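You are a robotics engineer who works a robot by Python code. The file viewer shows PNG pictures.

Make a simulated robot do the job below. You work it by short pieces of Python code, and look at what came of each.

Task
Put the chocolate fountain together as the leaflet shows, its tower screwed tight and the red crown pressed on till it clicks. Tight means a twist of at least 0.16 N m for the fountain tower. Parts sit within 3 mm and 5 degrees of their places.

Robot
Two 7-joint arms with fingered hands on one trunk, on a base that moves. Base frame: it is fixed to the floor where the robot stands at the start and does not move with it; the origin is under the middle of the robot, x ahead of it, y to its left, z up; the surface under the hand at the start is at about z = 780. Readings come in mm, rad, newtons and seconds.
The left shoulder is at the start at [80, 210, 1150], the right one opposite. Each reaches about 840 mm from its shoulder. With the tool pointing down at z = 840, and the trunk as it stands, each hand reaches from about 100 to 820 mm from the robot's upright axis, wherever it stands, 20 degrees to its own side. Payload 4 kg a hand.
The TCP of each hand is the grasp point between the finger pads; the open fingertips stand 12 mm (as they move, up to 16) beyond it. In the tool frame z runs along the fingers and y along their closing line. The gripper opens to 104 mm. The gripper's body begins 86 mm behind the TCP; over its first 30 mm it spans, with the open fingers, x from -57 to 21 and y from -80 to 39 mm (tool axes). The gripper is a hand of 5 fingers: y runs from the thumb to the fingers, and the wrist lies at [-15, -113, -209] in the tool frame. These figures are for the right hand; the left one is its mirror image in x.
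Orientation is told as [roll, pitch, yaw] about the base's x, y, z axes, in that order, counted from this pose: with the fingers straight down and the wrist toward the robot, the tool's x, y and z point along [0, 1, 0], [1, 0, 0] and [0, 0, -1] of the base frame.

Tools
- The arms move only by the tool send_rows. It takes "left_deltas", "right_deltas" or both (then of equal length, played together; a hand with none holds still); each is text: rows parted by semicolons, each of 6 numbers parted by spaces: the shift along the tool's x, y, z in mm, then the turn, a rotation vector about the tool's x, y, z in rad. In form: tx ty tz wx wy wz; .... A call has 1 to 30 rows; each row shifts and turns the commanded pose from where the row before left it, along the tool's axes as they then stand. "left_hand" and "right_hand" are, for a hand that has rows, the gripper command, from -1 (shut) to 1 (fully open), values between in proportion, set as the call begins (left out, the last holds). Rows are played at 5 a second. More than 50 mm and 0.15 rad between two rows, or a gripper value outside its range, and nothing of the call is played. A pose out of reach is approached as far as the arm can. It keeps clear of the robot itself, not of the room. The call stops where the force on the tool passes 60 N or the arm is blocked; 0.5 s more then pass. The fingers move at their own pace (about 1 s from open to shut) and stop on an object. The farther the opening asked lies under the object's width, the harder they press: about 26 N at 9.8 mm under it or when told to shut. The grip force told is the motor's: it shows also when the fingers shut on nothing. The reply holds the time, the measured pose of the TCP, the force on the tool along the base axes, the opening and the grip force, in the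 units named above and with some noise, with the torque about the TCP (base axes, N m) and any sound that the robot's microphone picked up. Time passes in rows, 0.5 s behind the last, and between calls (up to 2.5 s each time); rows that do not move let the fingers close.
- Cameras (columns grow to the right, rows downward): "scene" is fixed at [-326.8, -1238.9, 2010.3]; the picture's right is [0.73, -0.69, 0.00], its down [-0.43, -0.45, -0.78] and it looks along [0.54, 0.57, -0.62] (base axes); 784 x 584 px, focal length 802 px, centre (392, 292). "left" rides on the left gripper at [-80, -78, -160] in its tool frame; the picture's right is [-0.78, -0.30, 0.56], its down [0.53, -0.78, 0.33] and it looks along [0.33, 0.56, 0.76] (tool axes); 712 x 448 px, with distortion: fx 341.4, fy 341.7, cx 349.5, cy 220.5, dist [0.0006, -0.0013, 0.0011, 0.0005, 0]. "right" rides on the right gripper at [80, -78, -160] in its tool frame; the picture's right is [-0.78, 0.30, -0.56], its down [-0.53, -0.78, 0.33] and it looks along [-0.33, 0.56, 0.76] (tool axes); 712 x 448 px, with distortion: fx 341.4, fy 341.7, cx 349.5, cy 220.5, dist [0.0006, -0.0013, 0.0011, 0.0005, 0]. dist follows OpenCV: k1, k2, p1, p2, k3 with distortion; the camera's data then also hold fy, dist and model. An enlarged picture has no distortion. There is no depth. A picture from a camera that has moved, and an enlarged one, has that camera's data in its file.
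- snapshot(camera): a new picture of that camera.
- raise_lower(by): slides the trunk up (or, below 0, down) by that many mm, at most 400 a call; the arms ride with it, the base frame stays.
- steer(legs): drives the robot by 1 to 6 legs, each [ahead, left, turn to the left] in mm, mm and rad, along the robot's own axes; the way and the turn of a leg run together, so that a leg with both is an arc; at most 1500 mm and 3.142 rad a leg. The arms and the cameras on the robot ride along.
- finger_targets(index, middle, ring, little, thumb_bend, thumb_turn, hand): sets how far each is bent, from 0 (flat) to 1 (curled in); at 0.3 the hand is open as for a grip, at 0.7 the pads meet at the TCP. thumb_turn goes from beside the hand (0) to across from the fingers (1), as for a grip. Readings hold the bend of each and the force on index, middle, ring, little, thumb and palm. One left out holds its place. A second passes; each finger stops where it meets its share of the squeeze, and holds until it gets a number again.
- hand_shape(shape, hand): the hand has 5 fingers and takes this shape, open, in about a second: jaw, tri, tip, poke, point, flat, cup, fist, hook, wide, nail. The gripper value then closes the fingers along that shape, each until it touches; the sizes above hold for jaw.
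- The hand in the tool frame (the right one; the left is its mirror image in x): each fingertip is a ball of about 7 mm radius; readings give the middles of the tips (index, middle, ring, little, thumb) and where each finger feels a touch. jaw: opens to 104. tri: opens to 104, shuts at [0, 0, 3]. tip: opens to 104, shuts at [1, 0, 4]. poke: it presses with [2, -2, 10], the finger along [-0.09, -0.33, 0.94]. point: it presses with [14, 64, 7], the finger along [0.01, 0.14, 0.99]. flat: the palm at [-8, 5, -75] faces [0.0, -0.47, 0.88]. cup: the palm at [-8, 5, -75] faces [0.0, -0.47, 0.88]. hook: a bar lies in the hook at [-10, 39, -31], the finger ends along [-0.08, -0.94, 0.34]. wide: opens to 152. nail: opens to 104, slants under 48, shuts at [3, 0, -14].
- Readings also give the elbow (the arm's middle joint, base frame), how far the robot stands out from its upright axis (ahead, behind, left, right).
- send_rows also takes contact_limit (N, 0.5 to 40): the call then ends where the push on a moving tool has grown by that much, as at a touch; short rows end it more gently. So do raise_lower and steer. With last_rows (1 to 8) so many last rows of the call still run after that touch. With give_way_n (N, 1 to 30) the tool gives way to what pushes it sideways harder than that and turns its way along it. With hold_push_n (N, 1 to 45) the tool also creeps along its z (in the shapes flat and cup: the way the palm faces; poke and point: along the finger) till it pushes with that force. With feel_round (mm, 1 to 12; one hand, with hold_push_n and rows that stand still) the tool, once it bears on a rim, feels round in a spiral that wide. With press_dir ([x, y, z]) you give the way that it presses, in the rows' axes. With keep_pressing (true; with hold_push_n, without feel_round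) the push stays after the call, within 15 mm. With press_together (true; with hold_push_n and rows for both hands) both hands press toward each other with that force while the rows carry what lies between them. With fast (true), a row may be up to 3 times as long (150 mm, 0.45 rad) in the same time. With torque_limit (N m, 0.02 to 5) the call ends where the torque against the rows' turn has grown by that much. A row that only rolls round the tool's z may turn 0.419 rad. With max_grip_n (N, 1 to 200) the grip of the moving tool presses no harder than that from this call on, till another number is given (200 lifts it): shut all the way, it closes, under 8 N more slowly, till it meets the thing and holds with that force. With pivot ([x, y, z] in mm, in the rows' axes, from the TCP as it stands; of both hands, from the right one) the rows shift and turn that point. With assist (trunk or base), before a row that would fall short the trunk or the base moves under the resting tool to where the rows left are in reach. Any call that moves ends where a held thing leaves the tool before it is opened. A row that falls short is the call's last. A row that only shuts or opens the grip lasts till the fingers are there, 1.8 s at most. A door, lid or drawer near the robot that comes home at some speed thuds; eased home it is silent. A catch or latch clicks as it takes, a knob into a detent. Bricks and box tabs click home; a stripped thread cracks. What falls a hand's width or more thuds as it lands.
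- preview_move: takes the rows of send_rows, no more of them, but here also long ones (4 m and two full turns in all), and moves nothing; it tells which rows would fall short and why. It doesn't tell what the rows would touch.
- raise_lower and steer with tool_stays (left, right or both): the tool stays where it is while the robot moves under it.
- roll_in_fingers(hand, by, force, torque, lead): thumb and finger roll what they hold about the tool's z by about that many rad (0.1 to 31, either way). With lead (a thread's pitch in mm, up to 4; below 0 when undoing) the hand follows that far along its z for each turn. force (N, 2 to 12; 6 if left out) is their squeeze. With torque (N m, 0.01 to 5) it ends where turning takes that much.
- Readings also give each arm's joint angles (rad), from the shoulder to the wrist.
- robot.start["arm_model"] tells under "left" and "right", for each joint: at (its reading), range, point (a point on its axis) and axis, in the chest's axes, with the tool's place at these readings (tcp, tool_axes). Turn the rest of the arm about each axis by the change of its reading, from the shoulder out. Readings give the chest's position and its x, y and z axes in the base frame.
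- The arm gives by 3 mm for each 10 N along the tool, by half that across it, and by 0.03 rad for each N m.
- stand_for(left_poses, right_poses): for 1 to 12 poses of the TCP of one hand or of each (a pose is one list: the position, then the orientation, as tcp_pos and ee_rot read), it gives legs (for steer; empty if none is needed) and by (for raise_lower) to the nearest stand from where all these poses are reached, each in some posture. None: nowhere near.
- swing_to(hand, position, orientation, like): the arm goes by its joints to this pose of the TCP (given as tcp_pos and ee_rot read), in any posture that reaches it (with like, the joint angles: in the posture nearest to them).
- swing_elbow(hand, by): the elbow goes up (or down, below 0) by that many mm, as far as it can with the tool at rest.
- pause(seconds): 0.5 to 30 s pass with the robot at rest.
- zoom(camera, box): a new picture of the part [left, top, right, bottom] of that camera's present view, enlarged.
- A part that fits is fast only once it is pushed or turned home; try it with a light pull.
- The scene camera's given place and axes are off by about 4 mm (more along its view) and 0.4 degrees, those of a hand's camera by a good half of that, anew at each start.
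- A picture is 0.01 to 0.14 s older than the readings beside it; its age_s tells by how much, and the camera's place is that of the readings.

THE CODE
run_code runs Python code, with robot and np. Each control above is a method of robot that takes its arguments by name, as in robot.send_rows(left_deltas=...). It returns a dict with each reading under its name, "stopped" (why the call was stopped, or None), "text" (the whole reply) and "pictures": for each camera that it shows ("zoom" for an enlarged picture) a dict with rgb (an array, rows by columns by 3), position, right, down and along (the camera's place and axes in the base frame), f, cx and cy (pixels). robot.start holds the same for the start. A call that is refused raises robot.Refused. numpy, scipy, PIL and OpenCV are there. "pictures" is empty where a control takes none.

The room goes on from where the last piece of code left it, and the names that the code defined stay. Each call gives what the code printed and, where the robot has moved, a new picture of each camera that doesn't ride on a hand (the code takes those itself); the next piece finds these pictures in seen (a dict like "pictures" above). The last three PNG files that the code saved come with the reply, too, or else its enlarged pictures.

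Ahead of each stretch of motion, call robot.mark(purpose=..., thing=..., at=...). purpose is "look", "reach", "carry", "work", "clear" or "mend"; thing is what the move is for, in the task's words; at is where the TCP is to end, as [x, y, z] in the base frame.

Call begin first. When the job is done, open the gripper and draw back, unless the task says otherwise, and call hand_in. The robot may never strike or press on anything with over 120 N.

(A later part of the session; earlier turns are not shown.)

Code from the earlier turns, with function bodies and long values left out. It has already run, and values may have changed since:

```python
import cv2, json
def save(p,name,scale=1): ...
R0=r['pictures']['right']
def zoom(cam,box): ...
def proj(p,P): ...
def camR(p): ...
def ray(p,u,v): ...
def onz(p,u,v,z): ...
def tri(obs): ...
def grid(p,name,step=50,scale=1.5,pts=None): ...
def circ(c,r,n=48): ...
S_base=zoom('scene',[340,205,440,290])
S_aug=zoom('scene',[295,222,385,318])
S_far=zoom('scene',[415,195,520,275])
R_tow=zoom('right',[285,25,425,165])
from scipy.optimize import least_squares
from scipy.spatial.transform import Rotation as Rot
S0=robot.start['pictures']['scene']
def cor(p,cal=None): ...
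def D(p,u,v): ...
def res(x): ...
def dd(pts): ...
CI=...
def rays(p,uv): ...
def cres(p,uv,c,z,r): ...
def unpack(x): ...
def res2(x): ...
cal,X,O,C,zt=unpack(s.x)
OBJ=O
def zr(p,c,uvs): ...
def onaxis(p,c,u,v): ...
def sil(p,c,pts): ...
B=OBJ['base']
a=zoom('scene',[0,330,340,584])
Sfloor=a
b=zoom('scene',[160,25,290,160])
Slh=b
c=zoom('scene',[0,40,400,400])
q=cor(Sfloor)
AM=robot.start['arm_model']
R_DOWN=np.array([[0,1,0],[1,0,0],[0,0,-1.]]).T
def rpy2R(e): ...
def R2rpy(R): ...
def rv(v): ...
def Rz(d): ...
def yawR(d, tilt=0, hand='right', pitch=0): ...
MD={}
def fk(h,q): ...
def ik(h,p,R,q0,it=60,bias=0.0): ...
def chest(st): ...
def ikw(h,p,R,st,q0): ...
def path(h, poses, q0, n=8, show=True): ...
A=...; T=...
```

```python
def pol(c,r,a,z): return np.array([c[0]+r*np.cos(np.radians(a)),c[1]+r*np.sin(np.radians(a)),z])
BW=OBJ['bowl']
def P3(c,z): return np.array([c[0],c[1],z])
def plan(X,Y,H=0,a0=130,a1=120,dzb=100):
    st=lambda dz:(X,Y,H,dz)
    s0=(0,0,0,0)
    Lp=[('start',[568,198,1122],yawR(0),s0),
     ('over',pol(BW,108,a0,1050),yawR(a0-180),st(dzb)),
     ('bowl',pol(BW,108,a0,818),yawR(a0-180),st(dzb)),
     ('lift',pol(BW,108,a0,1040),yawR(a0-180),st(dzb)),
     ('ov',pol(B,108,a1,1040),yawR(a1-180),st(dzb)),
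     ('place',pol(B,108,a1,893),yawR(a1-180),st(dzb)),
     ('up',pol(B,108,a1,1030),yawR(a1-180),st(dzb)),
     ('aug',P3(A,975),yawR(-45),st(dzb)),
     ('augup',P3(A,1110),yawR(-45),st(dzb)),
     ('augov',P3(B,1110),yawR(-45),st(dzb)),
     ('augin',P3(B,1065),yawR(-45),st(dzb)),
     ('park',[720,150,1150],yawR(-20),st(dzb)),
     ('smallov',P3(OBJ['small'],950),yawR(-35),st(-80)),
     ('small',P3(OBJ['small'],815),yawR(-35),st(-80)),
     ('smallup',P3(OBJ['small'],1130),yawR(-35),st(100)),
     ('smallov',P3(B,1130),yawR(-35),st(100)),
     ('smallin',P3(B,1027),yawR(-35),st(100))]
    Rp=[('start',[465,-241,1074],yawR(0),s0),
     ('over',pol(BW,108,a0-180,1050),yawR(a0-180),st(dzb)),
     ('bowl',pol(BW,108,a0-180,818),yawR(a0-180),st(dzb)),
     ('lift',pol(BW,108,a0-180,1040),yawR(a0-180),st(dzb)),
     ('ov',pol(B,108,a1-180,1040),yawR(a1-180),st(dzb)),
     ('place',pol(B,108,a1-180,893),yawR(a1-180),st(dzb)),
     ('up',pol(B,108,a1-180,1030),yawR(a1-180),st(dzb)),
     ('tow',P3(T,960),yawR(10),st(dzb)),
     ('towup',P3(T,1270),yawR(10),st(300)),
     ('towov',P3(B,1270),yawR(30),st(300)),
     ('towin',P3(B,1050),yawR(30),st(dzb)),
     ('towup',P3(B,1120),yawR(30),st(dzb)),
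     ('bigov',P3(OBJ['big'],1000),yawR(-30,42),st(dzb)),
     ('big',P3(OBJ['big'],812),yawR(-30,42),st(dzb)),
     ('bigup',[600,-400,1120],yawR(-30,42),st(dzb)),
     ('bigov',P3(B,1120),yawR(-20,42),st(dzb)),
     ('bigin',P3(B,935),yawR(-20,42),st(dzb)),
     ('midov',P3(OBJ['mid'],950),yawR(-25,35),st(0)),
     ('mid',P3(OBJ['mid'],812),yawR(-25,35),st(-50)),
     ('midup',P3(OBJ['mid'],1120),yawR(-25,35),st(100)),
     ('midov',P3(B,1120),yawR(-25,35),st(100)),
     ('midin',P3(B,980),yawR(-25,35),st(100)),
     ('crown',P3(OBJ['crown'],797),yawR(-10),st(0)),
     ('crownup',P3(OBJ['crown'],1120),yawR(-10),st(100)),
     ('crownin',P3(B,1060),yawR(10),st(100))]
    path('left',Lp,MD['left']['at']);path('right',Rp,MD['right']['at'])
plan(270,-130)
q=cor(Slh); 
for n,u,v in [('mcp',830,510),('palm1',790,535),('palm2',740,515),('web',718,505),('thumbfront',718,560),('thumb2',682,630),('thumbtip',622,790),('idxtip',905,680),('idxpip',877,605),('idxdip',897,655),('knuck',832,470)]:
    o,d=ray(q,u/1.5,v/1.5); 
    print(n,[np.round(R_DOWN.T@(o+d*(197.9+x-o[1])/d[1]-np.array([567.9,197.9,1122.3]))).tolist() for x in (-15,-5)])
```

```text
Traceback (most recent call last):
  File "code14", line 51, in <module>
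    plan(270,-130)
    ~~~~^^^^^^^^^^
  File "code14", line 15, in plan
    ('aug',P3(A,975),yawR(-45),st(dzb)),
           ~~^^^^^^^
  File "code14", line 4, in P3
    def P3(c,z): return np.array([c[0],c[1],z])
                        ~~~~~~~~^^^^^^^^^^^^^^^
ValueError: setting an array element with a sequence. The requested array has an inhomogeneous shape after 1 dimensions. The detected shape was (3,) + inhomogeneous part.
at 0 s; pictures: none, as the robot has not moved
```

```python
T=OBJ['tower'];A=OBJ['auger'];B=OBJ['base']
plan(270,-130)
q=cor(Slh); 
for n,u,v in [('mcp',830,510),('palm1',790,535),('palm2',740,515),('web',718,505),('thumbfront',718,560),('thumb2',682,630),('thumbtip',622,790),('idxtip',905,680),('idxpip',877,605),('idxdip',897,655),('knuck',832,470)]:
    o,d=ray(q,u/1.5,v/1.5); 
    print(n,[np.round(R_DOWN.T@(o+d*(197.9+x-o[1])/d[1]-np.array([567.9,197.9,1122.3]))).tolist() for x in (-20,-15,-5,0)])
```

```text
l over err 0/0 [-0.02  1.02 -1.25  2.36  0.68 -1.91  1.03] elb [ 606.   94. 1089.] wr [ 441.  -91. 1259.]
l bowl err 0/0 [ 0.5   0.74 -2.25  1.98 -0.02 -1.14  1.12] elb [ 531.  196. 1038.] wr [ 441.  -91. 1027.]
l lift err 0/0 [-0.02  0.92 -1.26  2.36  0.59 -1.92  0.96] elb [ 589.   95. 1065.] wr [ 441.  -91. 1249.]
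l ov err 0/0 [ 0.99  0.96 -1.    1.82  1.33 -1.62 -0.47] elb [ 471.  289. 1069.] wr [ 678.  168. 1249.]
l place err 0/0 [ 1.15  0.62 -1.25  1.69  1.08 -1.4  -0.79] elb [ 405.  243. 1003.] wr [ 678.  168. 1102.]
l up err 0/0 [ 1.    0.93 -1.02  1.82  1.31 -1.61 -0.49] elb [ 466.  286. 1063.] wr [ 678.  168. 1239.]
l aug err 0/0 [ 1.14  0.45 -1.67  2.4   0.5  -1.62  0.12] elb [390. 209. 981.] wr [ 510.   23. 1184.]
l augup err 0/0 [ 0.46  1.04 -0.8   2.39  1.14 -2.01  0.63] elb [ 573.  204. 1088.] wr [ 510.   23. 1319.]
l augov err 0/0 [ 0.52  1.11 -0.78  1.72  1.06 -1.69  0.01] elb [ 574.  222. 1104.] wr [ 707.   59. 1319.]
l augin err 0/0 [ 0.56  0.99 -0.85  1.74  0.98 -1.62 -0.04] elb [ 551.  221. 1074.] wr [ 707.   59. 1274.]
l park err 0/0 [ 0.94  1.1  -0.59  1.92  1.12 -1.95  0.11] elb [ 498.  297. 1101.] wr [ 619.  203. 1359.]
l smallov err 0/0 [ 0.11  1.59 -0.7   0.34  1.04 -1.28 -0.5 ] elb [ 649.  127. 1062.] wr [ 930.   83. 1159.]
l small err 0/0 [ 0.14  1.34 -0.72  0.4   1.02 -1.08 -0.55] elb [636. 133. 986.] wr [ 930.   83. 1024.]
l smallup err 0/0 [ 0.11  1.59 -0.7   0.34  1.04 -1.28 -0.5 ] elb [ 649.  127. 1242.] wr [ 930.   83. 1339.]
l smallov err 0/0 [ 0.49  1.16 -0.78  1.76  0.98 -1.75  0.22] elb [ 584.  219. 1118.] wr [ 692.   46. 1339.]
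l smallin err 0/0 [ 0.59  0.88 -0.95  1.8   0.8  -1.55  0.11] elb [ 530.  218. 1051.] wr [ 692.   46. 1236.]
r over err 0/0 [ 0.84  1.59 -1.54  2.28  1.1  -2.    2.2 ] elb [ 539. -576. 1256.] wr [ 557. -275. 1259.]
r bowl err 0/0 [ 0.78  1.18 -2.3   1.93  0.43 -1.59  2.44] elb [ 543. -550. 1150.] wr [ 557. -275. 1027.]
r lift err 0/0 [ 0.84  1.57 -1.58  2.28  1.06 -1.99  2.21] elb [ 539. -576. 1251.] wr [ 557. -275. 1249.]
r ov err 0/0 [-0.15  1.59 -1.62  0.99  1.07 -1.9   2.1 ] elb [ 652. -315. 1258.] wr [ 760.  -34. 1249.]
r place err 0/0 [-0.21  1.33 -1.73  0.85  0.96 -1.66  2.18] elb [ 643. -299. 1183.] wr [ 760.  -34. 1102.]
r up err 0/0 [-0.15  1.57 -1.62  0.99  1.06 -1.89  2.1 ] elb [ 652. -315. 1253.] wr [ 760.  -34. 1239.]
r tow err 0/0 [ 0.52  1.48 -1.76  1.3   1.07 -0.87  0.83] elb [ 602. -505. 1229.] wr [ 796. -283. 1169.]
r towup err 0/0 [ 0.54  1.68 -1.61  1.33  1.28 -1.05  0.73] elb [ 598. -510. 1485.] wr [ 796. -283. 1479.]
r towov err 0/0 [ 0.13  1.71 -1.62  1.51  1.2  -1.12  0.97] elb [ 644. -399. 1494.] wr [ 685. -101. 1479.]
r towin err 0/0 [ 0.13  1.68 -1.65  1.51  1.15 -1.09  1.  ] elb [ 645. -398. 1284.] wr [ 685. -101. 1259.]
r towup err 0/0 [ 0.13  1.8  -1.54  1.48  1.3  -1.2   0.91] elb [ 639. -398. 1318.] wr [ 685. -101. 1329.]
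r bigov err 54/54 [ 1.87  1.82 -2.19  1.63  2.86 -0.55 -0.46] elb [ 252. -610. 1336.] wr [ 483. -687. 1159.]
r big err 51/34 [ 1.87  1.26 -2.3   1.2   2.86 -0.6  -0.9 ] elb [ 254. -612. 1171.] wr [ 451. -701.  963.]
r bigup err 54/54 [ 1.87  2.16 -2.01  2.49  2.86  0.23 -0.07] elb [ 263. -568. 1425.] wr [ 457. -451. 1227.]
r bigov err 92/61 [ 0.08  2.16 -2.57  1.75  2.86  0.43  0.81] elb [ 589. -371. 1433.] wr [ 678. -219. 1189.]
r bigin err 96/36 [ 0.09  1.62 -2.57  1.63  2.86  0.79  0.49] elb [ 649. -376. 1284.] wr [ 639. -213. 1032.]
r midov err 76/23 [ 0.12  1.87 -2.57  0.96  2.86 -0.17  0.64] elb [ 630. -383. 1257.] wr [ 858. -268. 1098.]
r mid err 67/22 [ 0.08  1.64 -2.57  0.85  2.86 -0.04  0.56] elb [ 649. -374. 1139.] wr [ 856. -261.  953.]
r midup err 67/0 [-0.    2.09 -2.56  1.05  1.96 -0.43  1.68] elb [ 605. -350. 1414.] wr [ 830. -200. 1283.]
r midov err 12/0 [ 0.04  2.16 -2.01  1.74  1.17 -1.01  2.58] elb [ 595. -367. 1426.] wr [ 617. -104. 1283.]
r midin err 0/0 [-0.08  1.81 -2.25  1.68  0.74 -1.02  2.89] elb [ 641. -333. 1335.] wr [ 617. -104. 1143.]
r crown err 0/0 [ 0.13  1.87 -2.57  1.64  0.94 -0.72  2.15] elb [ 630. -387. 1257.] wr [ 687. -231. 1006.]
r crownup err 0/0 [ 0.54  2.16 -1.81  1.72  1.48 -1.13  1.44] elb [ 553. -484. 1422.] wr [ 687. -231. 1329.]
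r crownin err 0/0 [-0.04  1.94 -1.94  1.47  1.32 -1.11  1.46] elb [ 630. -348. 1366.] wr [ 667.  -66. 1269.]
mcp [[-20.0, 26.0, -79.0], [-15.0, 29.0, -76.0], [-5.0, 35.0, -70.0], [0.0, 39.0, -68.0]]
palm1 [[-20.0, 8.0, -75.0], [-15.0, 12.0, -73.0], [-5.0, 18.0, -67.0], [0.0, 21.0, -64.0]]
palm2 [[-20.0, -11.0, -89.0], [-15.0, -8.0, -86.0], [-5.0, -1.0, -81.0], [0.0, 2.0, -78.0]]
web [[-20.0, -19.0, -95.0], [-15.0, -16.0, -93.0], [-5.0, -10.0, -87.0], [0.0, -6.0, -84.0]]
thumbfront [[-20.0, -21.0, -76.0], [-15.0, -18.0, -73.0], [-5.0, -12.0, -67.0], [0.0, -9.0, -65.0]]
thumb2 [[-20.0, -39.0, -56.0], [-15.0, -36.0, -53.0], [-5.0, -30.0, -47.0], [0.0, -27.0, -44.0]]
thumbtip [[-20.0, -71.0, -6.0], [-15.0, -68.0, -3.0], [-5.0, -62.0, 3.0], [0.0, -59.0, 6.0]]
idxtip [[-20.0, 49.0, -6.0], [-15.0, 53.0, -2.0], [-5.0, 59.0, 4.0], [0.0, 63.0, 7.0]]
idxpip [[-20.0, 41.0, -38.0], [-15.0, 44.0, -35.0], [-5.0, 51.0, -29.0], [0.0, 54.0, -26.0]]
idxdip [[-20.0, 47.0, -16.0], [-15.0, 50.0, -13.0], [-5.0, 57.0, -7.0], [0.0, 60.0, -4.0]]
knuck [[-20.0, 28.0, -93.0], [-15.0, 31.0, -90.0], [-5.0, 38.0, -85.0], [0.0, 41.0, -82.0]]
at 0 s; pictures: none, as the robot has not moved
```

```python
a=zoom('left',[340,70,500,280]);a['cam']='left';grid(a,'a.png'); Lw=a
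b=zoom('scene',[600,380,784,560]);b['cam']='scene';grid(b,'b.png'); Sw=b
c=zoom('right',[270,130,500,430]);c['cam']='right';grid(c,'c.png'); Rh=c
```

```text
at 0 s; pictures: a.png, b.png, c.png
```

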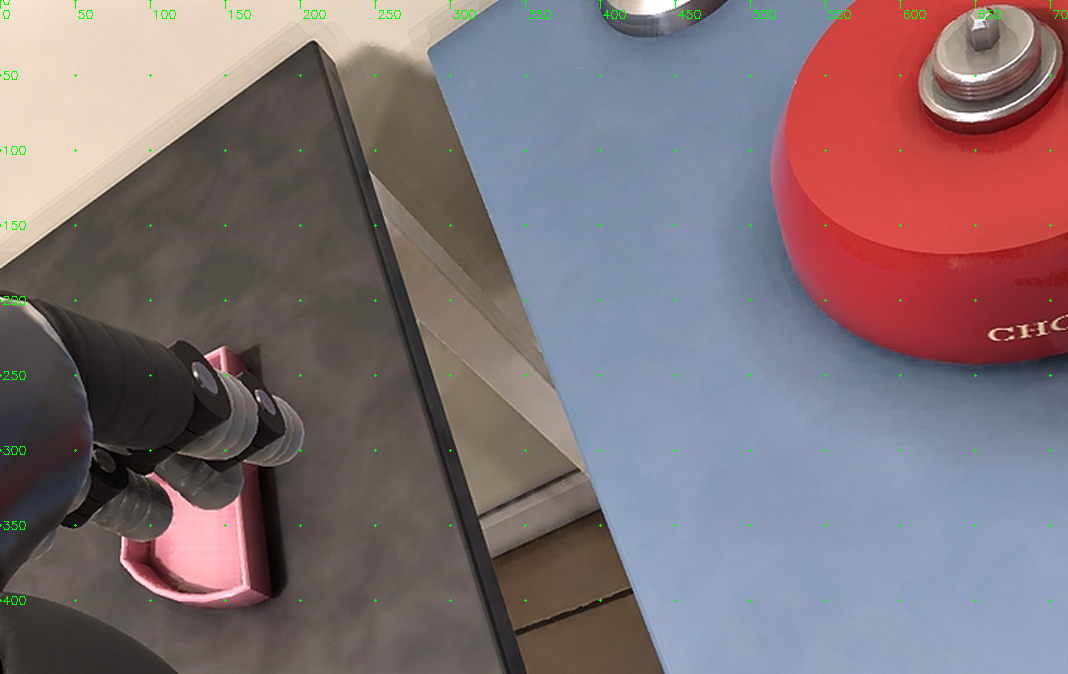

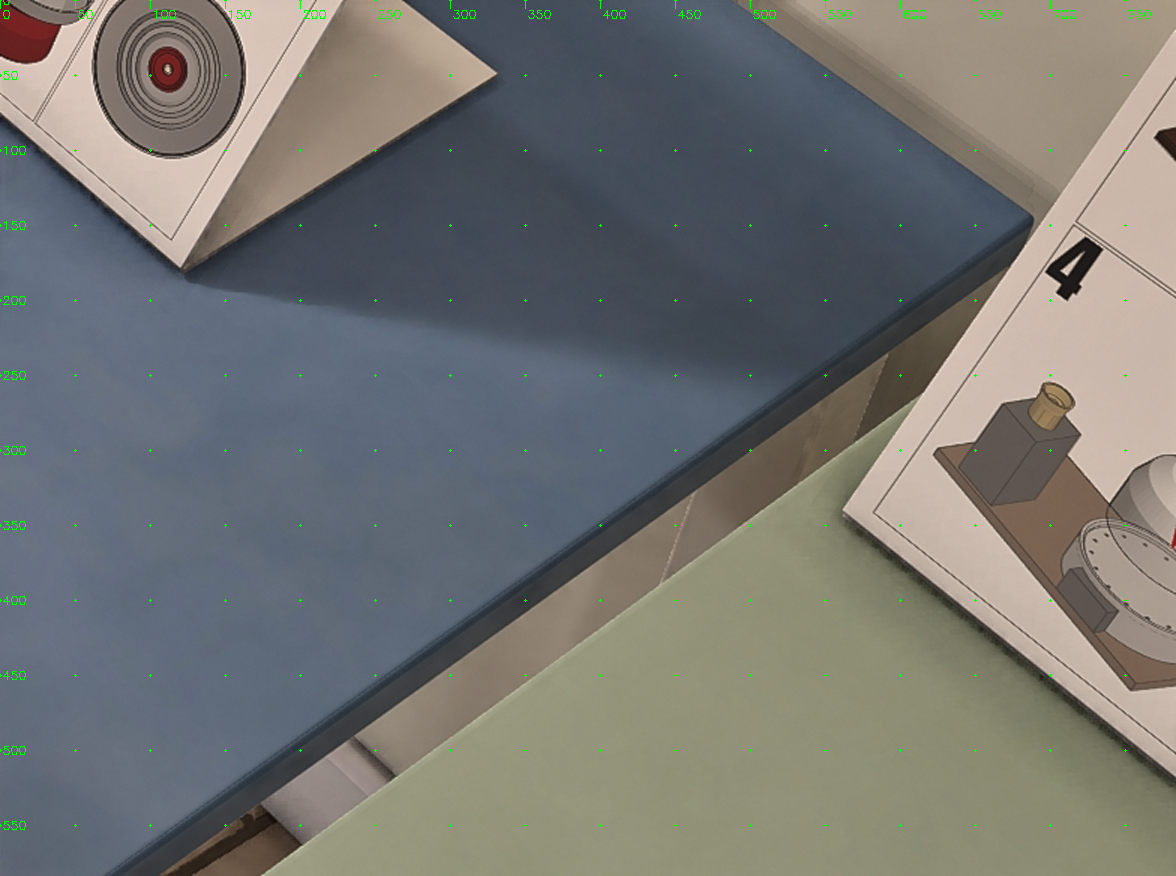

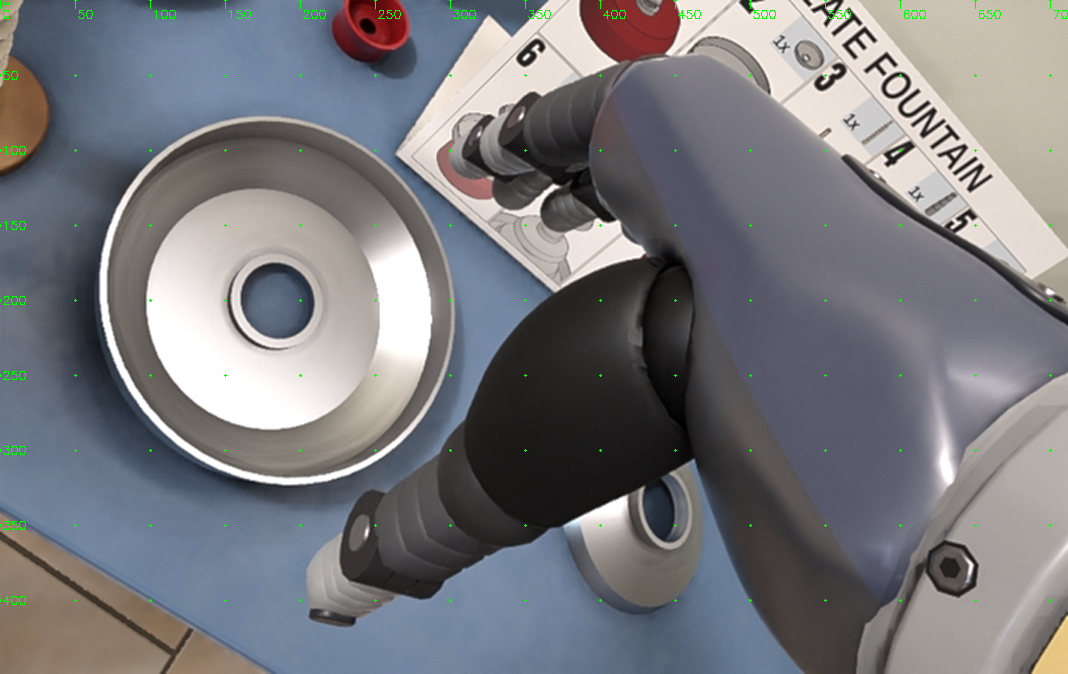

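```python
print([np.round(onz(cor(Lw),u/1.5,v/1.5,0)) for u,v in [(495,557),(600,510)]], np.round(onz(cor(Sw),262/1.5,803/1.5,0)))
def pose(p,R): return list(map(float,p))+list(map(float,R2rpy(R)))
Lp=[pose(pol(BW,108,124,818),yawR(-56)),pose(pol(B,108,120,893),yawR(-60)),pose(P3(A,975),yawR(-45)),pose(P3(B,1110),yawR(-45)),pose(P3(OBJ['small'],815),yawR(-35))]
Rp=[pose(pol(BW,108,-56,818),yawR(-56)),pose(pol(B,108,-60,893),yawR(-60)),pose(P3(T,960),yawR(10)),pose(P3(OBJ['big'],812),yawR(-30,45)),pose(P3(OBJ['mid'],812),yawR(-25,38)),pose(P3(B,935),yawR(-20,45))]
print(robot.stand_for(left_poses=Lp,right_poses=Rp))
print(robot.stand_for(left_poses=Lp[:4],right_poses=Rp[:4]+Rp[5:]))
import inspect
print([m for m in dir(robot) if not m.startswith('_')])
```

```text
[array([1155.,  465.,    0.]), array([1133.,  314.,    0.])] [1006. -667.    0.]
{'stopped': None, 'text': 'legs: None\nby: None', 'legs': None, 'by': None, 'pictures': {}}
{'stopped': None, 'text': 'legs: [[225.0, -75.0, 0.0], [0.0, 0.0, 0.262]]\nby: 0.0', 'legs': [[225.0, -75.0, 0.0], [0.0, 0.0, 0.262]], 'by': 0.0, 'pictures': {}}
['Refused', 'start']
at 0 s; pictures: scene
```

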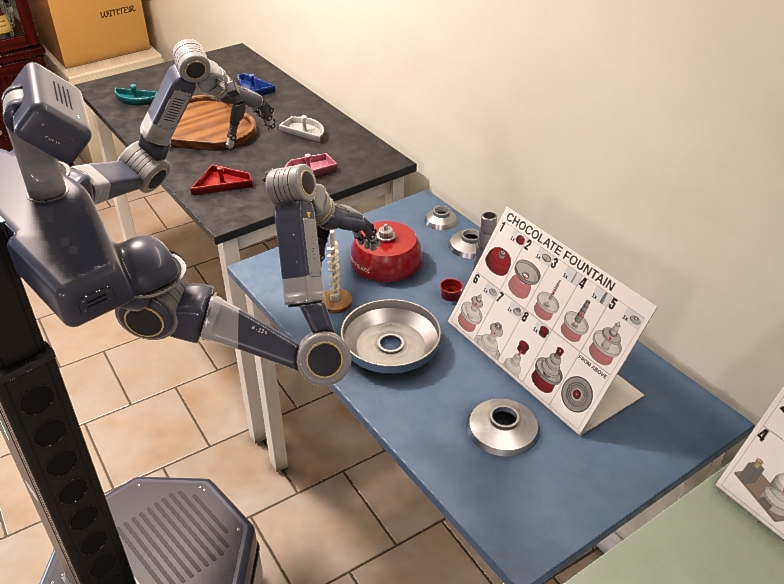

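```python
def sf(L=None,R=None):
    k={}
    if L:k['left_poses']=L
    if R:k['right_poses']=R
    r=robot.stand_for(**k); return r['legs'],r['by']
print('small',sf([Lp[4]]))
print('mid',sf(None,[Rp[4]]))
print('both',sf([Lp[4]],[Rp[4]]))
print('bowl',sf(Lp[:2],Rp[:2]))
print('big',sf(None,[Rp[3],Rp[5]]))
print('tower',sf(None,[Rp[2],pose(P3(B,1050),yawR(30))]))
```

```text
small ([[375.0, -150.0, 0.0]], -100.0)
mid ([[300.0, -75.0, 0.0]], -100.0)
both ([[375.0, -150.0, 0.0]], -100.0)
bowl ([[225.0, 0.0, 0.0]], 0.0)
big ([[150.0, -75.0, 0.0]], 0.0)
tower ([[300.0, -75.0, 0.0]], 0.0)
at 0 s; pictures: scene
```

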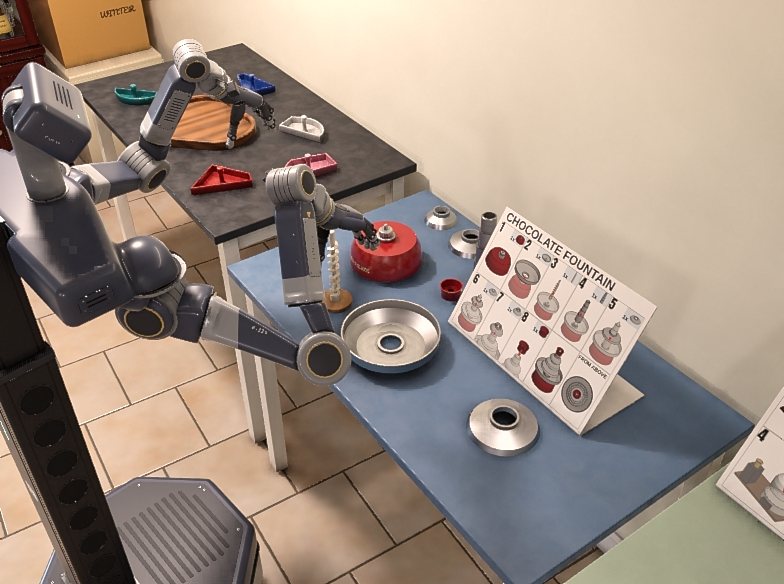

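```python
from scipy.interpolate import CubicSpline, PchipInterpolator
ST={k:v for k,v in robot.start.items()}
LOG=[]
def upd(r):
    for k,v in r.items():
        if k not in('pictures',): ST[k]=v
    LOG.append({k:v for k,v in r.items() if k!='pictures'}); return r
def cur(h): return np.array(ST[h+'_tcp_pos'],float),rpy2R(ST[h+'_ee_rot'])
def brief(hs=('left','right')):
    print('t',ST['time_s'],'stopped',ST['stopped'],'| robot',ST['robot x, y, heading'],'chest',ST['chest position'])
    for h in hs:
        print(h,'p',ST[h+'_tcp_pos'],'rpy',np.round(np.degrees(ST[h+'_ee_rot']),1),'F',ST[h+'_contact_force'],'M',ST[h+'_wrist_torque'],'w',ST[h+'_grip_width'],'g',ST[h+'_grasp_force'],'ff',ST[h+'_finger forces'])
        print('   q',ST[h+'_joint angles'],'elb',ST[h+'_elbow'])
def extra():
    known=('time_s','left_','right_','trunk','robot x','stands out','chest')
    print([l for l in ST['text'].split('\n') if not l.startswith(known)])
def curve(wps,blend=40):
    # wps: [(p,R)...] -> dense poses with rounded corners
    ps=[np.array(w[0],float) for w in wps];Rs=[w[1] for w in wps]
    dense=[];
    for a in range(len(wps)-1):
        w=Rot.from_matrix(Rs[a+1]@Rs[a].T).as_rotvec(); L=max(np.linalg.norm(ps[a+1]-ps[a]),np.linalg.norm(w)*330,1e-3); n=max(1,int(np.ceil(L/2)))
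        for s in np.arange(n)/n: dense.append(np.r_[ps[a]*(1-s)+ps[a+1]*s,Rot.from_matrix(rv(w*s)@Rs[a]).as_quat()])
    dense.append(np.r_[ps[-1],Rot.from_matrix(Rs[-1]).as_quat()]); d=np.array(dense)
    for i in range(1,len(d)):
        if d[i,3:]@d[i-1,3:]<0: d[i,3:]*=-1
    k=int(blend/2)
    if k>0 and len(wps)>2:
        d=np.array([d[i-min(k,i,len(d)-1-i):i+min(k,i,len(d)-1-i)+1].mean(0) for i in range(len(d))])
    return d
def sample(d,n=None,v=40,w=0.13,ease=True):
    r=Rot.from_quat(d[:,3:]); ds=np.maximum(np.linalg.norm(np.diff(d[:,:3],axis=0),axis=1)/v,(r[1:]*r[:-1].inv()).magnitude()/w)+1e-9
    s=np.r_[0,np.cumsum(ds)]
    def prof(n):
        a=np.ones(n)
        if ease and n>=4: a[0]=a[-1]=0.4; 
        if ease and n>=7: a[1]=a[-2]=0.8
        return a
    if n is None:
        n=1
        while prof(n).sum()<s[-1]-1e-6: n+=1
    u=np.r_[0,np.cumsum(prof(n))];u=u/u[-1]*s[-1]
    e=np.c_[tuple(np.interp(u,s,d[:,j]) for j in range(7))]
    return [(x[:3],Rot.from_quat(x[3:]).as_matrix()) for x in e]
def rows(ps):
    out=[]
    for (p,R),(p2,R2) in zip(ps[:-1],ps[1:]):
        out.append(' '.join('%.2f'%x for x in R.T@(p2-p))+' '+' '.join('%.4f'%x for x in Rot.from_matrix(R.T@R2).as_rotvec()))
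    return '; '.join(out)
Z='0 0 0 0 0 0'
def mk(left=None,right=None,v=40,w=0.13,blend=40,hold=0,ease=True,start=None):
    ds={h:curve([(start or {}).get(h) or cur(h)]+list(x),blend) for h,x in (('left',left),('right',right)) if x}
    n=max(len(sample(d,None,v,w,ease))-1 for d in ds.values())
    return {h+'_deltas':rows(sample(d,n,v,w,ease))+('; '+Z)*hold for h,d in ds.items()}
def prev(k):
    print({a:len(b.split(';')) for a,b in k.items()}); r=robot.preview_move(**k); print(r['text']); return r
def send(k,**kw):
    r=upd(robot.send_rows(**k,**kw)); brief([h for h in('left','right') if h+'_deltas' in k]); extra(); return r
def mark(p,t,at): robot.mark(purpose=p,thing=t,at=[round(float(x),1) for x in at])
DRV=np.array([240,-110,0]); a0=124
pl=pol(BW,108.2,a0,875)-DRV; pr=pol(BW,108.2,a0-180,875)-DRV
k0=mk(left=[(pl,yawR(a0-180))],right=[(pr,yawR(a0-180))]); print(pl,pr); prev(k0)
path('left',[('s',cur('left')[0],yawR(0),(0,0,0,0)),('e',pl,yawR(a0-180),(0,0,0,0))],ST['left_joint angles'],n=20)
path('right',[('s',cur('right')[0],yawR(0),(0,0,0,0)),('e',pr,yawR(a0-180),(0,0,0,0))],ST['right_joint angles'],n=20)
```

```text
[271.32348644 -70.26098927 875.        ] [ 392.33283075 -249.66471997  875.        ]
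{'left_deltas': 14, 'right_deltas': 14}
every row is in reach
left fingertips at the last pose, as now bent (base frame): [[298.0, -120.0, 872.0], [313.0, -111.0, 871.0], [327.0, -102.0, 875.0], [338.0, -91.0, 894.0], [238.0, -19.0, 873.0]]
right fingertips at the last pose, as now bent (base frame): [[429.0, -295.0, 873.0], [415.0, -305.0, 872.0], [401.0, -314.0, 876.0], [388.0, -321.0, 895.0], [358.0, -201.0, 874.0]]
l e err 0/0 [ 0.23  0.56 -1.36  2.21  0.37 -1.64  0.46] elb [230. 265. 894.] wr [ 220.   32. 1084.]
r e err 0/0 [ 0.95  1.22 -1.7   2.16  0.65 -2.01  2.05] elb [ 232. -451. 1051.] wr [ 316. -164. 1084.]
at 0 s; pictures: scene
```

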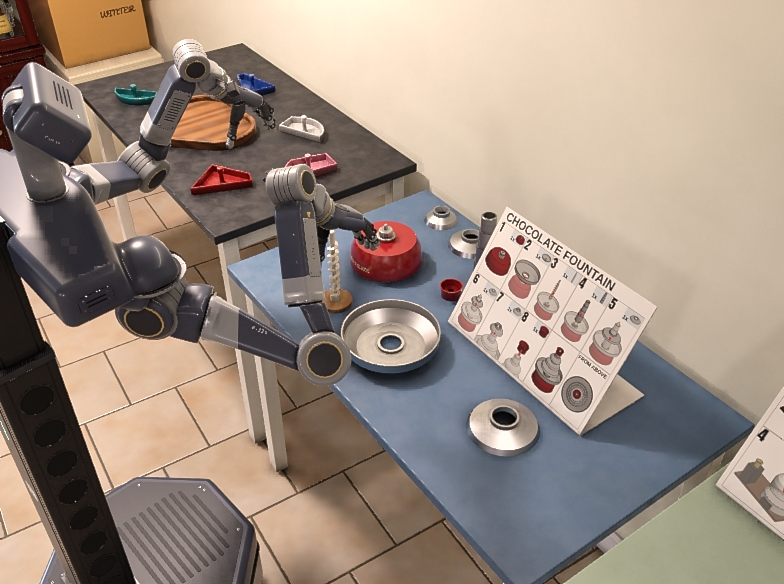

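```python
def gv(w): return float(np.clip(-1+2*w/104,-1,1))
mark('reach','bowl',pol(BW,108.2,a0,817))
for h in ('left','right'):
    upd(robot.hand_shape(shape='tri',hand=h)); print(h,ST[h+'_fingertips'],ST[h+'_bend'],ST[h+'_grip_width'])
k0=mk(left=[(pl,yawR(a0-180))],right=[(pr,yawR(a0-180))])
r=send(k0,left_hand=gv(44),right_hand=gv(44))
for h in ('left','right'): print(h,ST[h+'_fingertips'],ST[h+'_bend'])
print(ST['stands out'],r['pictures'].keys())
def snap(c):
    p=robot.snapshot(camera=c)['pictures'][c];p['cam']=c;return p
def zm(c,box):
    p=zoom(c,box);p['cam']=c;return p
L1=snap('left');R1=snap('right');grid(L1,'a.png',0);grid(R1,'b.png',0)
```

```text
left [[-8.1, 58.7, 3.5], [8.8, 58.9, 4.0], [25.0, -7.9, -50.9], [36.2, -8.7, -56.5], [0.6, -58.6, 1.9]] [0.31, 0.3, 0.92, 0.92, 0.3, 0.97] 102.3
right [[9.0, 58.3, 3.3], [-9.2, 58.6, 4.5], [-25.1, -7.8, -49.3], [-36.0, -9.1, -56.1], [-0.9, -59.8, 3.1]] [0.31, 0.3, 0.92, 0.92, 0.3, 0.97] 101.9
t 5.7 stopped None | robot [-2.3, -1.5, 0.003] chest [2.4, -0.6, 1148.9]
left p [270.2, -68.3, 873.8] rpy [ -0.1  -0.2 -55.9] F [0.1, 0.7, 0.1] M [0.02, -0.03, 0.02] w 43.9 g 0.1 ff [0.0, 0.0, 0.1, 0.1, 0.0, 0.0]
   q [0.295, 0.895, -1.571, 2.22, 0.538, -1.496, 0.759] elb [298.1, 297.5, 960.1]
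right p [391.9, -251.4, 876.0] rpy [  0.3  -0.2 -55.8] F [-1.0, -0.8, 0.2] M [0.0, 0.0, -0.02] w 43.8 g 0.0 ff [0.1, 0.1, 0.0, 0.0, 0.1, 0.1]
   q [0.887, 1.525, -1.838, 2.171, 0.883, -1.803, 2.274] elb [253.3, -456.4, 1137.2]
["left joints allow a turn about the tool's z of: [2.443, -0.698]", "right joints allow a turn about the tool's z of: [0.873, -1.047]"]
left [[-8.7, 28.4, 4.8], [8.6, 30.0, 3.9], [24.7, -6.6, -54.9], [35.9, -8.7, -61.7], [0.1, -30.0, 3.0]] [0.53, 0.53, 0.95, 0.96, 0.54, 1.0]
right [[8.9, 28.9, 4.1], [-8.4, 28.7, 4.1], [-25.3, -7.0, -54.3], [-35.4, -7.6, -62.1], [0.5, -30.0, 2.5]] [0.53, 0.53, 0.95, 0.96, 0.53, 1.0]
[438.0, 270.0, 363.0, 520.0] dict_keys([])
at 6 s; pictures: scene, a.png, b.png
```

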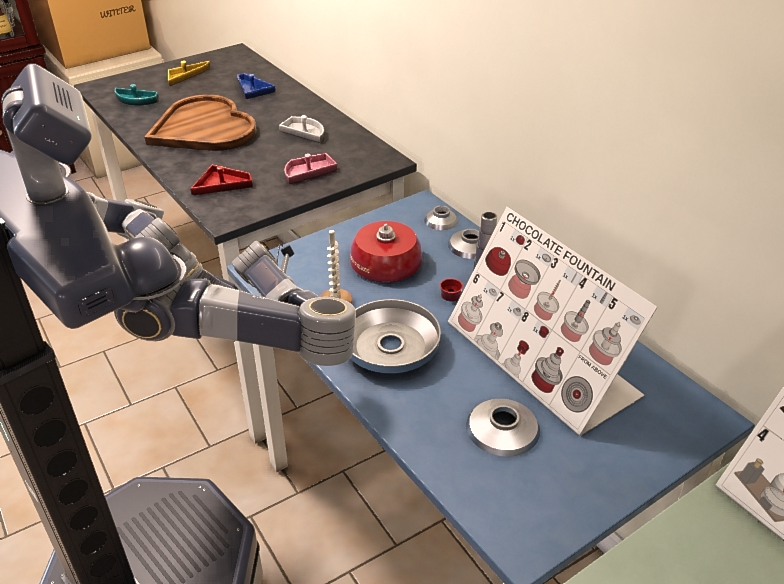

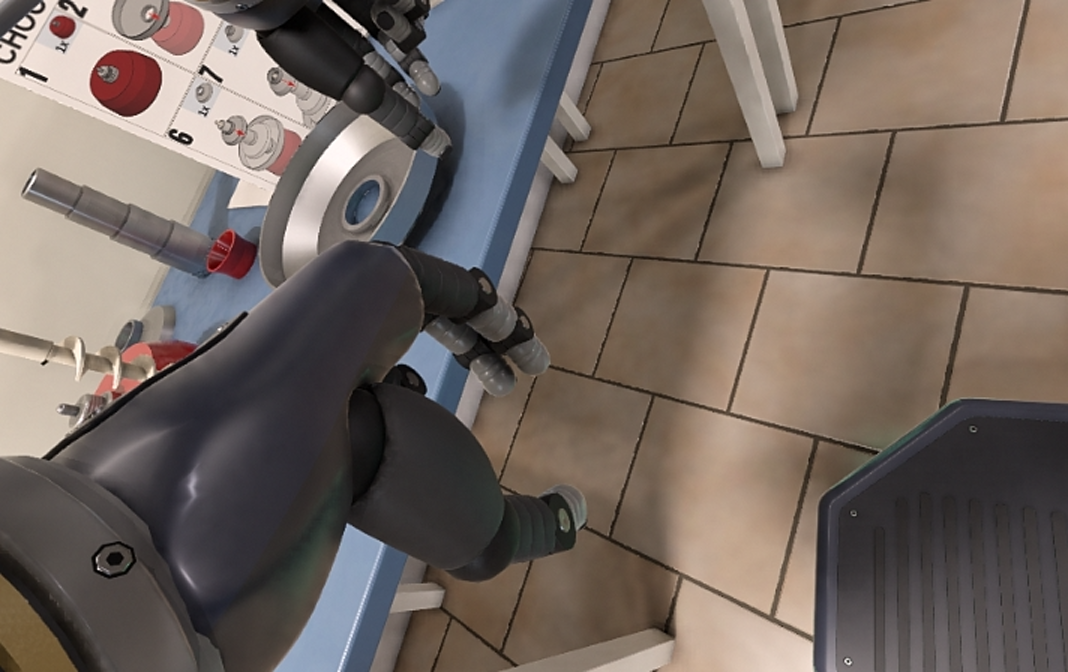

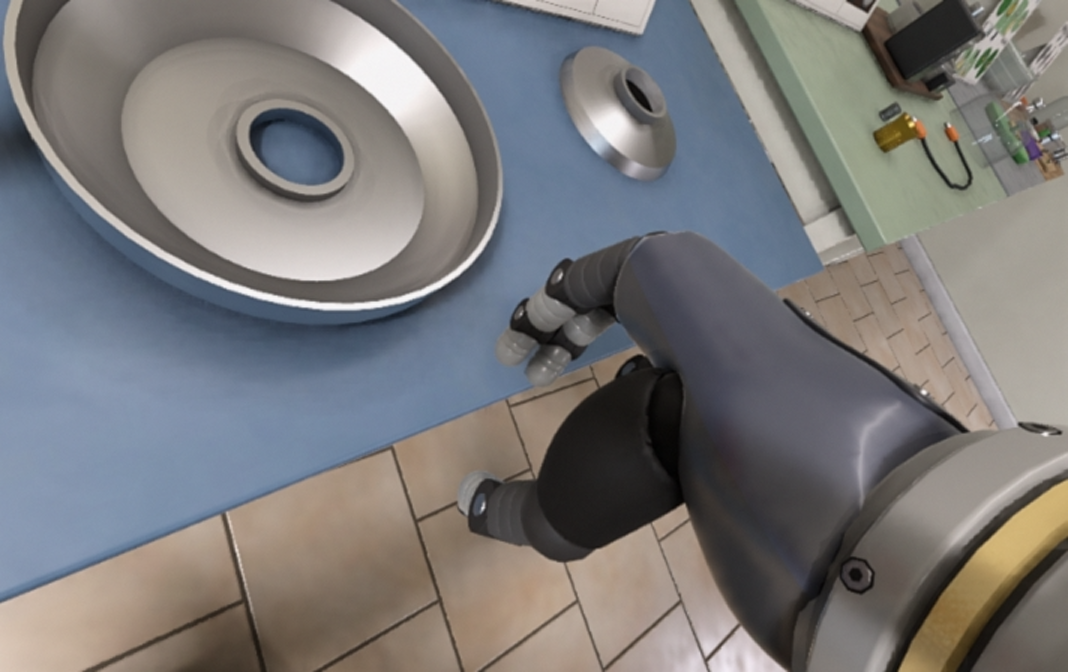

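```python
from scipy.ndimage import map_coordinates, gaussian_filter
GEO={}
for (o,n,z0,r0,obs),(z,rr) in zip(CI,C): GEO.setdefault(o,{})[n]=[z-zt,rr]
def gimg(p,s=1.0):
    key='_g%.1f'%s
    if key not in p:
        im=np.sqrt(p['rgb'].astype(np.float32)*255); p[key]=[(gaussian_filter(im[...,c],s,order=(0,1)),gaussian_filter(im[...,c],s,order=(1,0))) for c in range(3)]
    return p[key]
def gnorm(p,uv,nv,s=1.0):
    g=gimg(p,s); co=[uv[...,1],uv[...,0]]
    return np.sqrt(sum((map_coordinates(gx,co,order=1,cval=0)*nv[...,0]+map_coordinates(gy,co,order=1,cval=0)*nv[...,1])**2 for gx,gy in g))
def circ2(q,c,r,n=120,Rm=None,a=(0,360)):
    t=np.radians(np.linspace(a[0],a[1],n,endpoint=False)); E=np.eye(3) if Rm is None else Rm
    f=lambda t:np.array(c)+r*(np.outer(np.cos(t),E[:,0])+np.outer(np.sin(t),E[:,1]))
    uv=proj(q,f(t)); tg=proj(q,f(t+1e-3))-uv; tg/=np.linalg.norm(tg,axis=1)[:,None]; return uv,np.c_[-tg[:,1],tg[:,0]]
def arcfor(q,c,mode):
    if mode=='all': return (0,360)
    a=np.degrees(np.arctan2(q['position'][1]-c[1],q['position'][0]-c[0]))
    return (a-75,a+75) if mode=='near' else (a+115,a+245)
def search(p,c,circs,rng=6,step=0.5,s=1.2):
    q=cor(p);best=[]
    for it in range(2):
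        best=[]
        g=np.arange(-rng,rng+1e-6,step)
        base=[circ2(q,np.array(c)+[0,0,h],r,60,a=arcfor(q,c,m)) for h,r,m in circs]
        jx=[circ2(q,np.array(c)+[1,0,h],r,60,a=arcfor(q,c,m))[0] for h,r,m in circs]; jy=[circ2(q,np.array(c)+[0,1,h],r,60,a=arcfor(q,c,m))[0] for h,r,m in circs]
        uv=np.vstack([b[0] for b in base]);nv=np.vstack([b[1] for b in base]);jx=np.vstack(jx)-uv;jy=np.vstack(jy)-uv
        DX,DY=np.meshgrid(g,g,indexing='ij')
        U=uv[None,None]+DX[...,None,None]*jx+DY[...,None,None]*jy
        sc=np.sqrt(gnorm(p,U,nv[None,None],s)).mean(-1); i,j=np.unravel_index(sc.argmax(),sc.shape)
        c=np.array(c)+[g[i],g[j],0]; rng,step=1.0,0.1
    return c,float(sc.max())
def snap_pts(p,c,h,r,mode,w=2.5,n=48,Rm=None,thr=2.0):
    q=cor(p); cc=np.array(c)+(np.array([0,0,h]) if Rm is None else Rm[:,2]*h)
    uv,nv=circ2(q,cc,r,n,Rm,a=arcfor(q,c,mode)); o=np.arange(-w,w+1e-6,0.1)
    G=gnorm(p,uv[:,None]+o[None,:,None]*nv[:,None],nv[:,None]); k=G.argmax(1)
    H,W=p['rgb'].shape[:2]
    ok=(k>0)&(k<len(o)-1)&(G.max(1)>thr)&(uv[:,0]>4)&(uv[:,0]<W-5)&(uv[:,1]>4)&(uv[:,1]<H-5)
    return (uv+o[k][:,None]*nv)[ok]
VIS={'bowl':[('rim_o','all'),('rim_i','all'),('hub_o','all'),('hub_i','all'),('floor','all')],
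 'big':[('col_o','all'),('col_i','all'),('sh','near'),('bot','near')],'mid':[('col_o','all'),('col_i','all'),('sh','near'),('bot','near')],'small':[('col_o','all'),('col_i','all'),('sh','near'),('bot','near')],
 'crown':[('top_o','all'),('top_i','all'),('bot','near')],'tower':[('top_i','all')],'base':[('top','all'),('boss_t','all'),('fl_t','near')],'auger':[('stand_t','all')]}
def cs(o): return [(GEO[o][n][0],GEO[o][n][1],m) for n,m in VIS[o]]
def box(cam_p,P,m=6):
    uv=proj(cor(cam_p),P); H,W=cam_p['rgb'].shape[:2]
    return [int(max(0,uv[:,0].min()-m)),int(max(0,uv[:,1].min()-m)),int(min(W,uv[:,0].max()+m)),int(min(H,uv[:,1].max()+m))]
def objpts(o,c): return np.vstack([circ(np.array(c)+[0,0,h],r,40) for h,r,m in cs(o)])
def look(full,o,c=None,name=None,rng=6):
    c=P3(OBJ[o],zt) if c is None else np.array(c)
    z=zm(full['cam'],box(full,objpts(o,c))); c2,sc=search(z,c,cs(o),rng)
    print(full['cam'],o,np.round(c2,1),'d',np.round(c2-c,1)[:2],'score %.2f'%sc)
    if name: grid(cor(z),name,0,1.5,[objpts(o,c2)])
    return z,c2
S1=snap('scene')
V=[]
for full,o,nm in [(R1,'bowl','a.png'),(R1,'big',None),(L1,'crown','b.png'),(L1,'tower','c.png'),(L1,'bowl',None),(S1,'base',None)]:
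    z,c2=look(full,o,name=nm);V.append((z,o,c2))
```

```text
right bowl [ 571.7 -272.9  779.2] d [-0.1 -2.9] score 4.55
right big [ 574.5 -602.6  779.2] d [-0.1 -3.2] score 3.43
left crown [ 799.3 -235.4  779.2] d [-1.6  0.9] score 5.39
left tower [ 898.  -245.5  779.2] d [-7.   3.1] score 4.72
left bowl [ 572.5 -270.9  779.2] d [ 0.7 -0.9] score 3.73
scene base [776.3 -31.7 779.2] d [0.1 0. ] score 4.62
at 6 s; pictures: a.png, b.png, c.png
```

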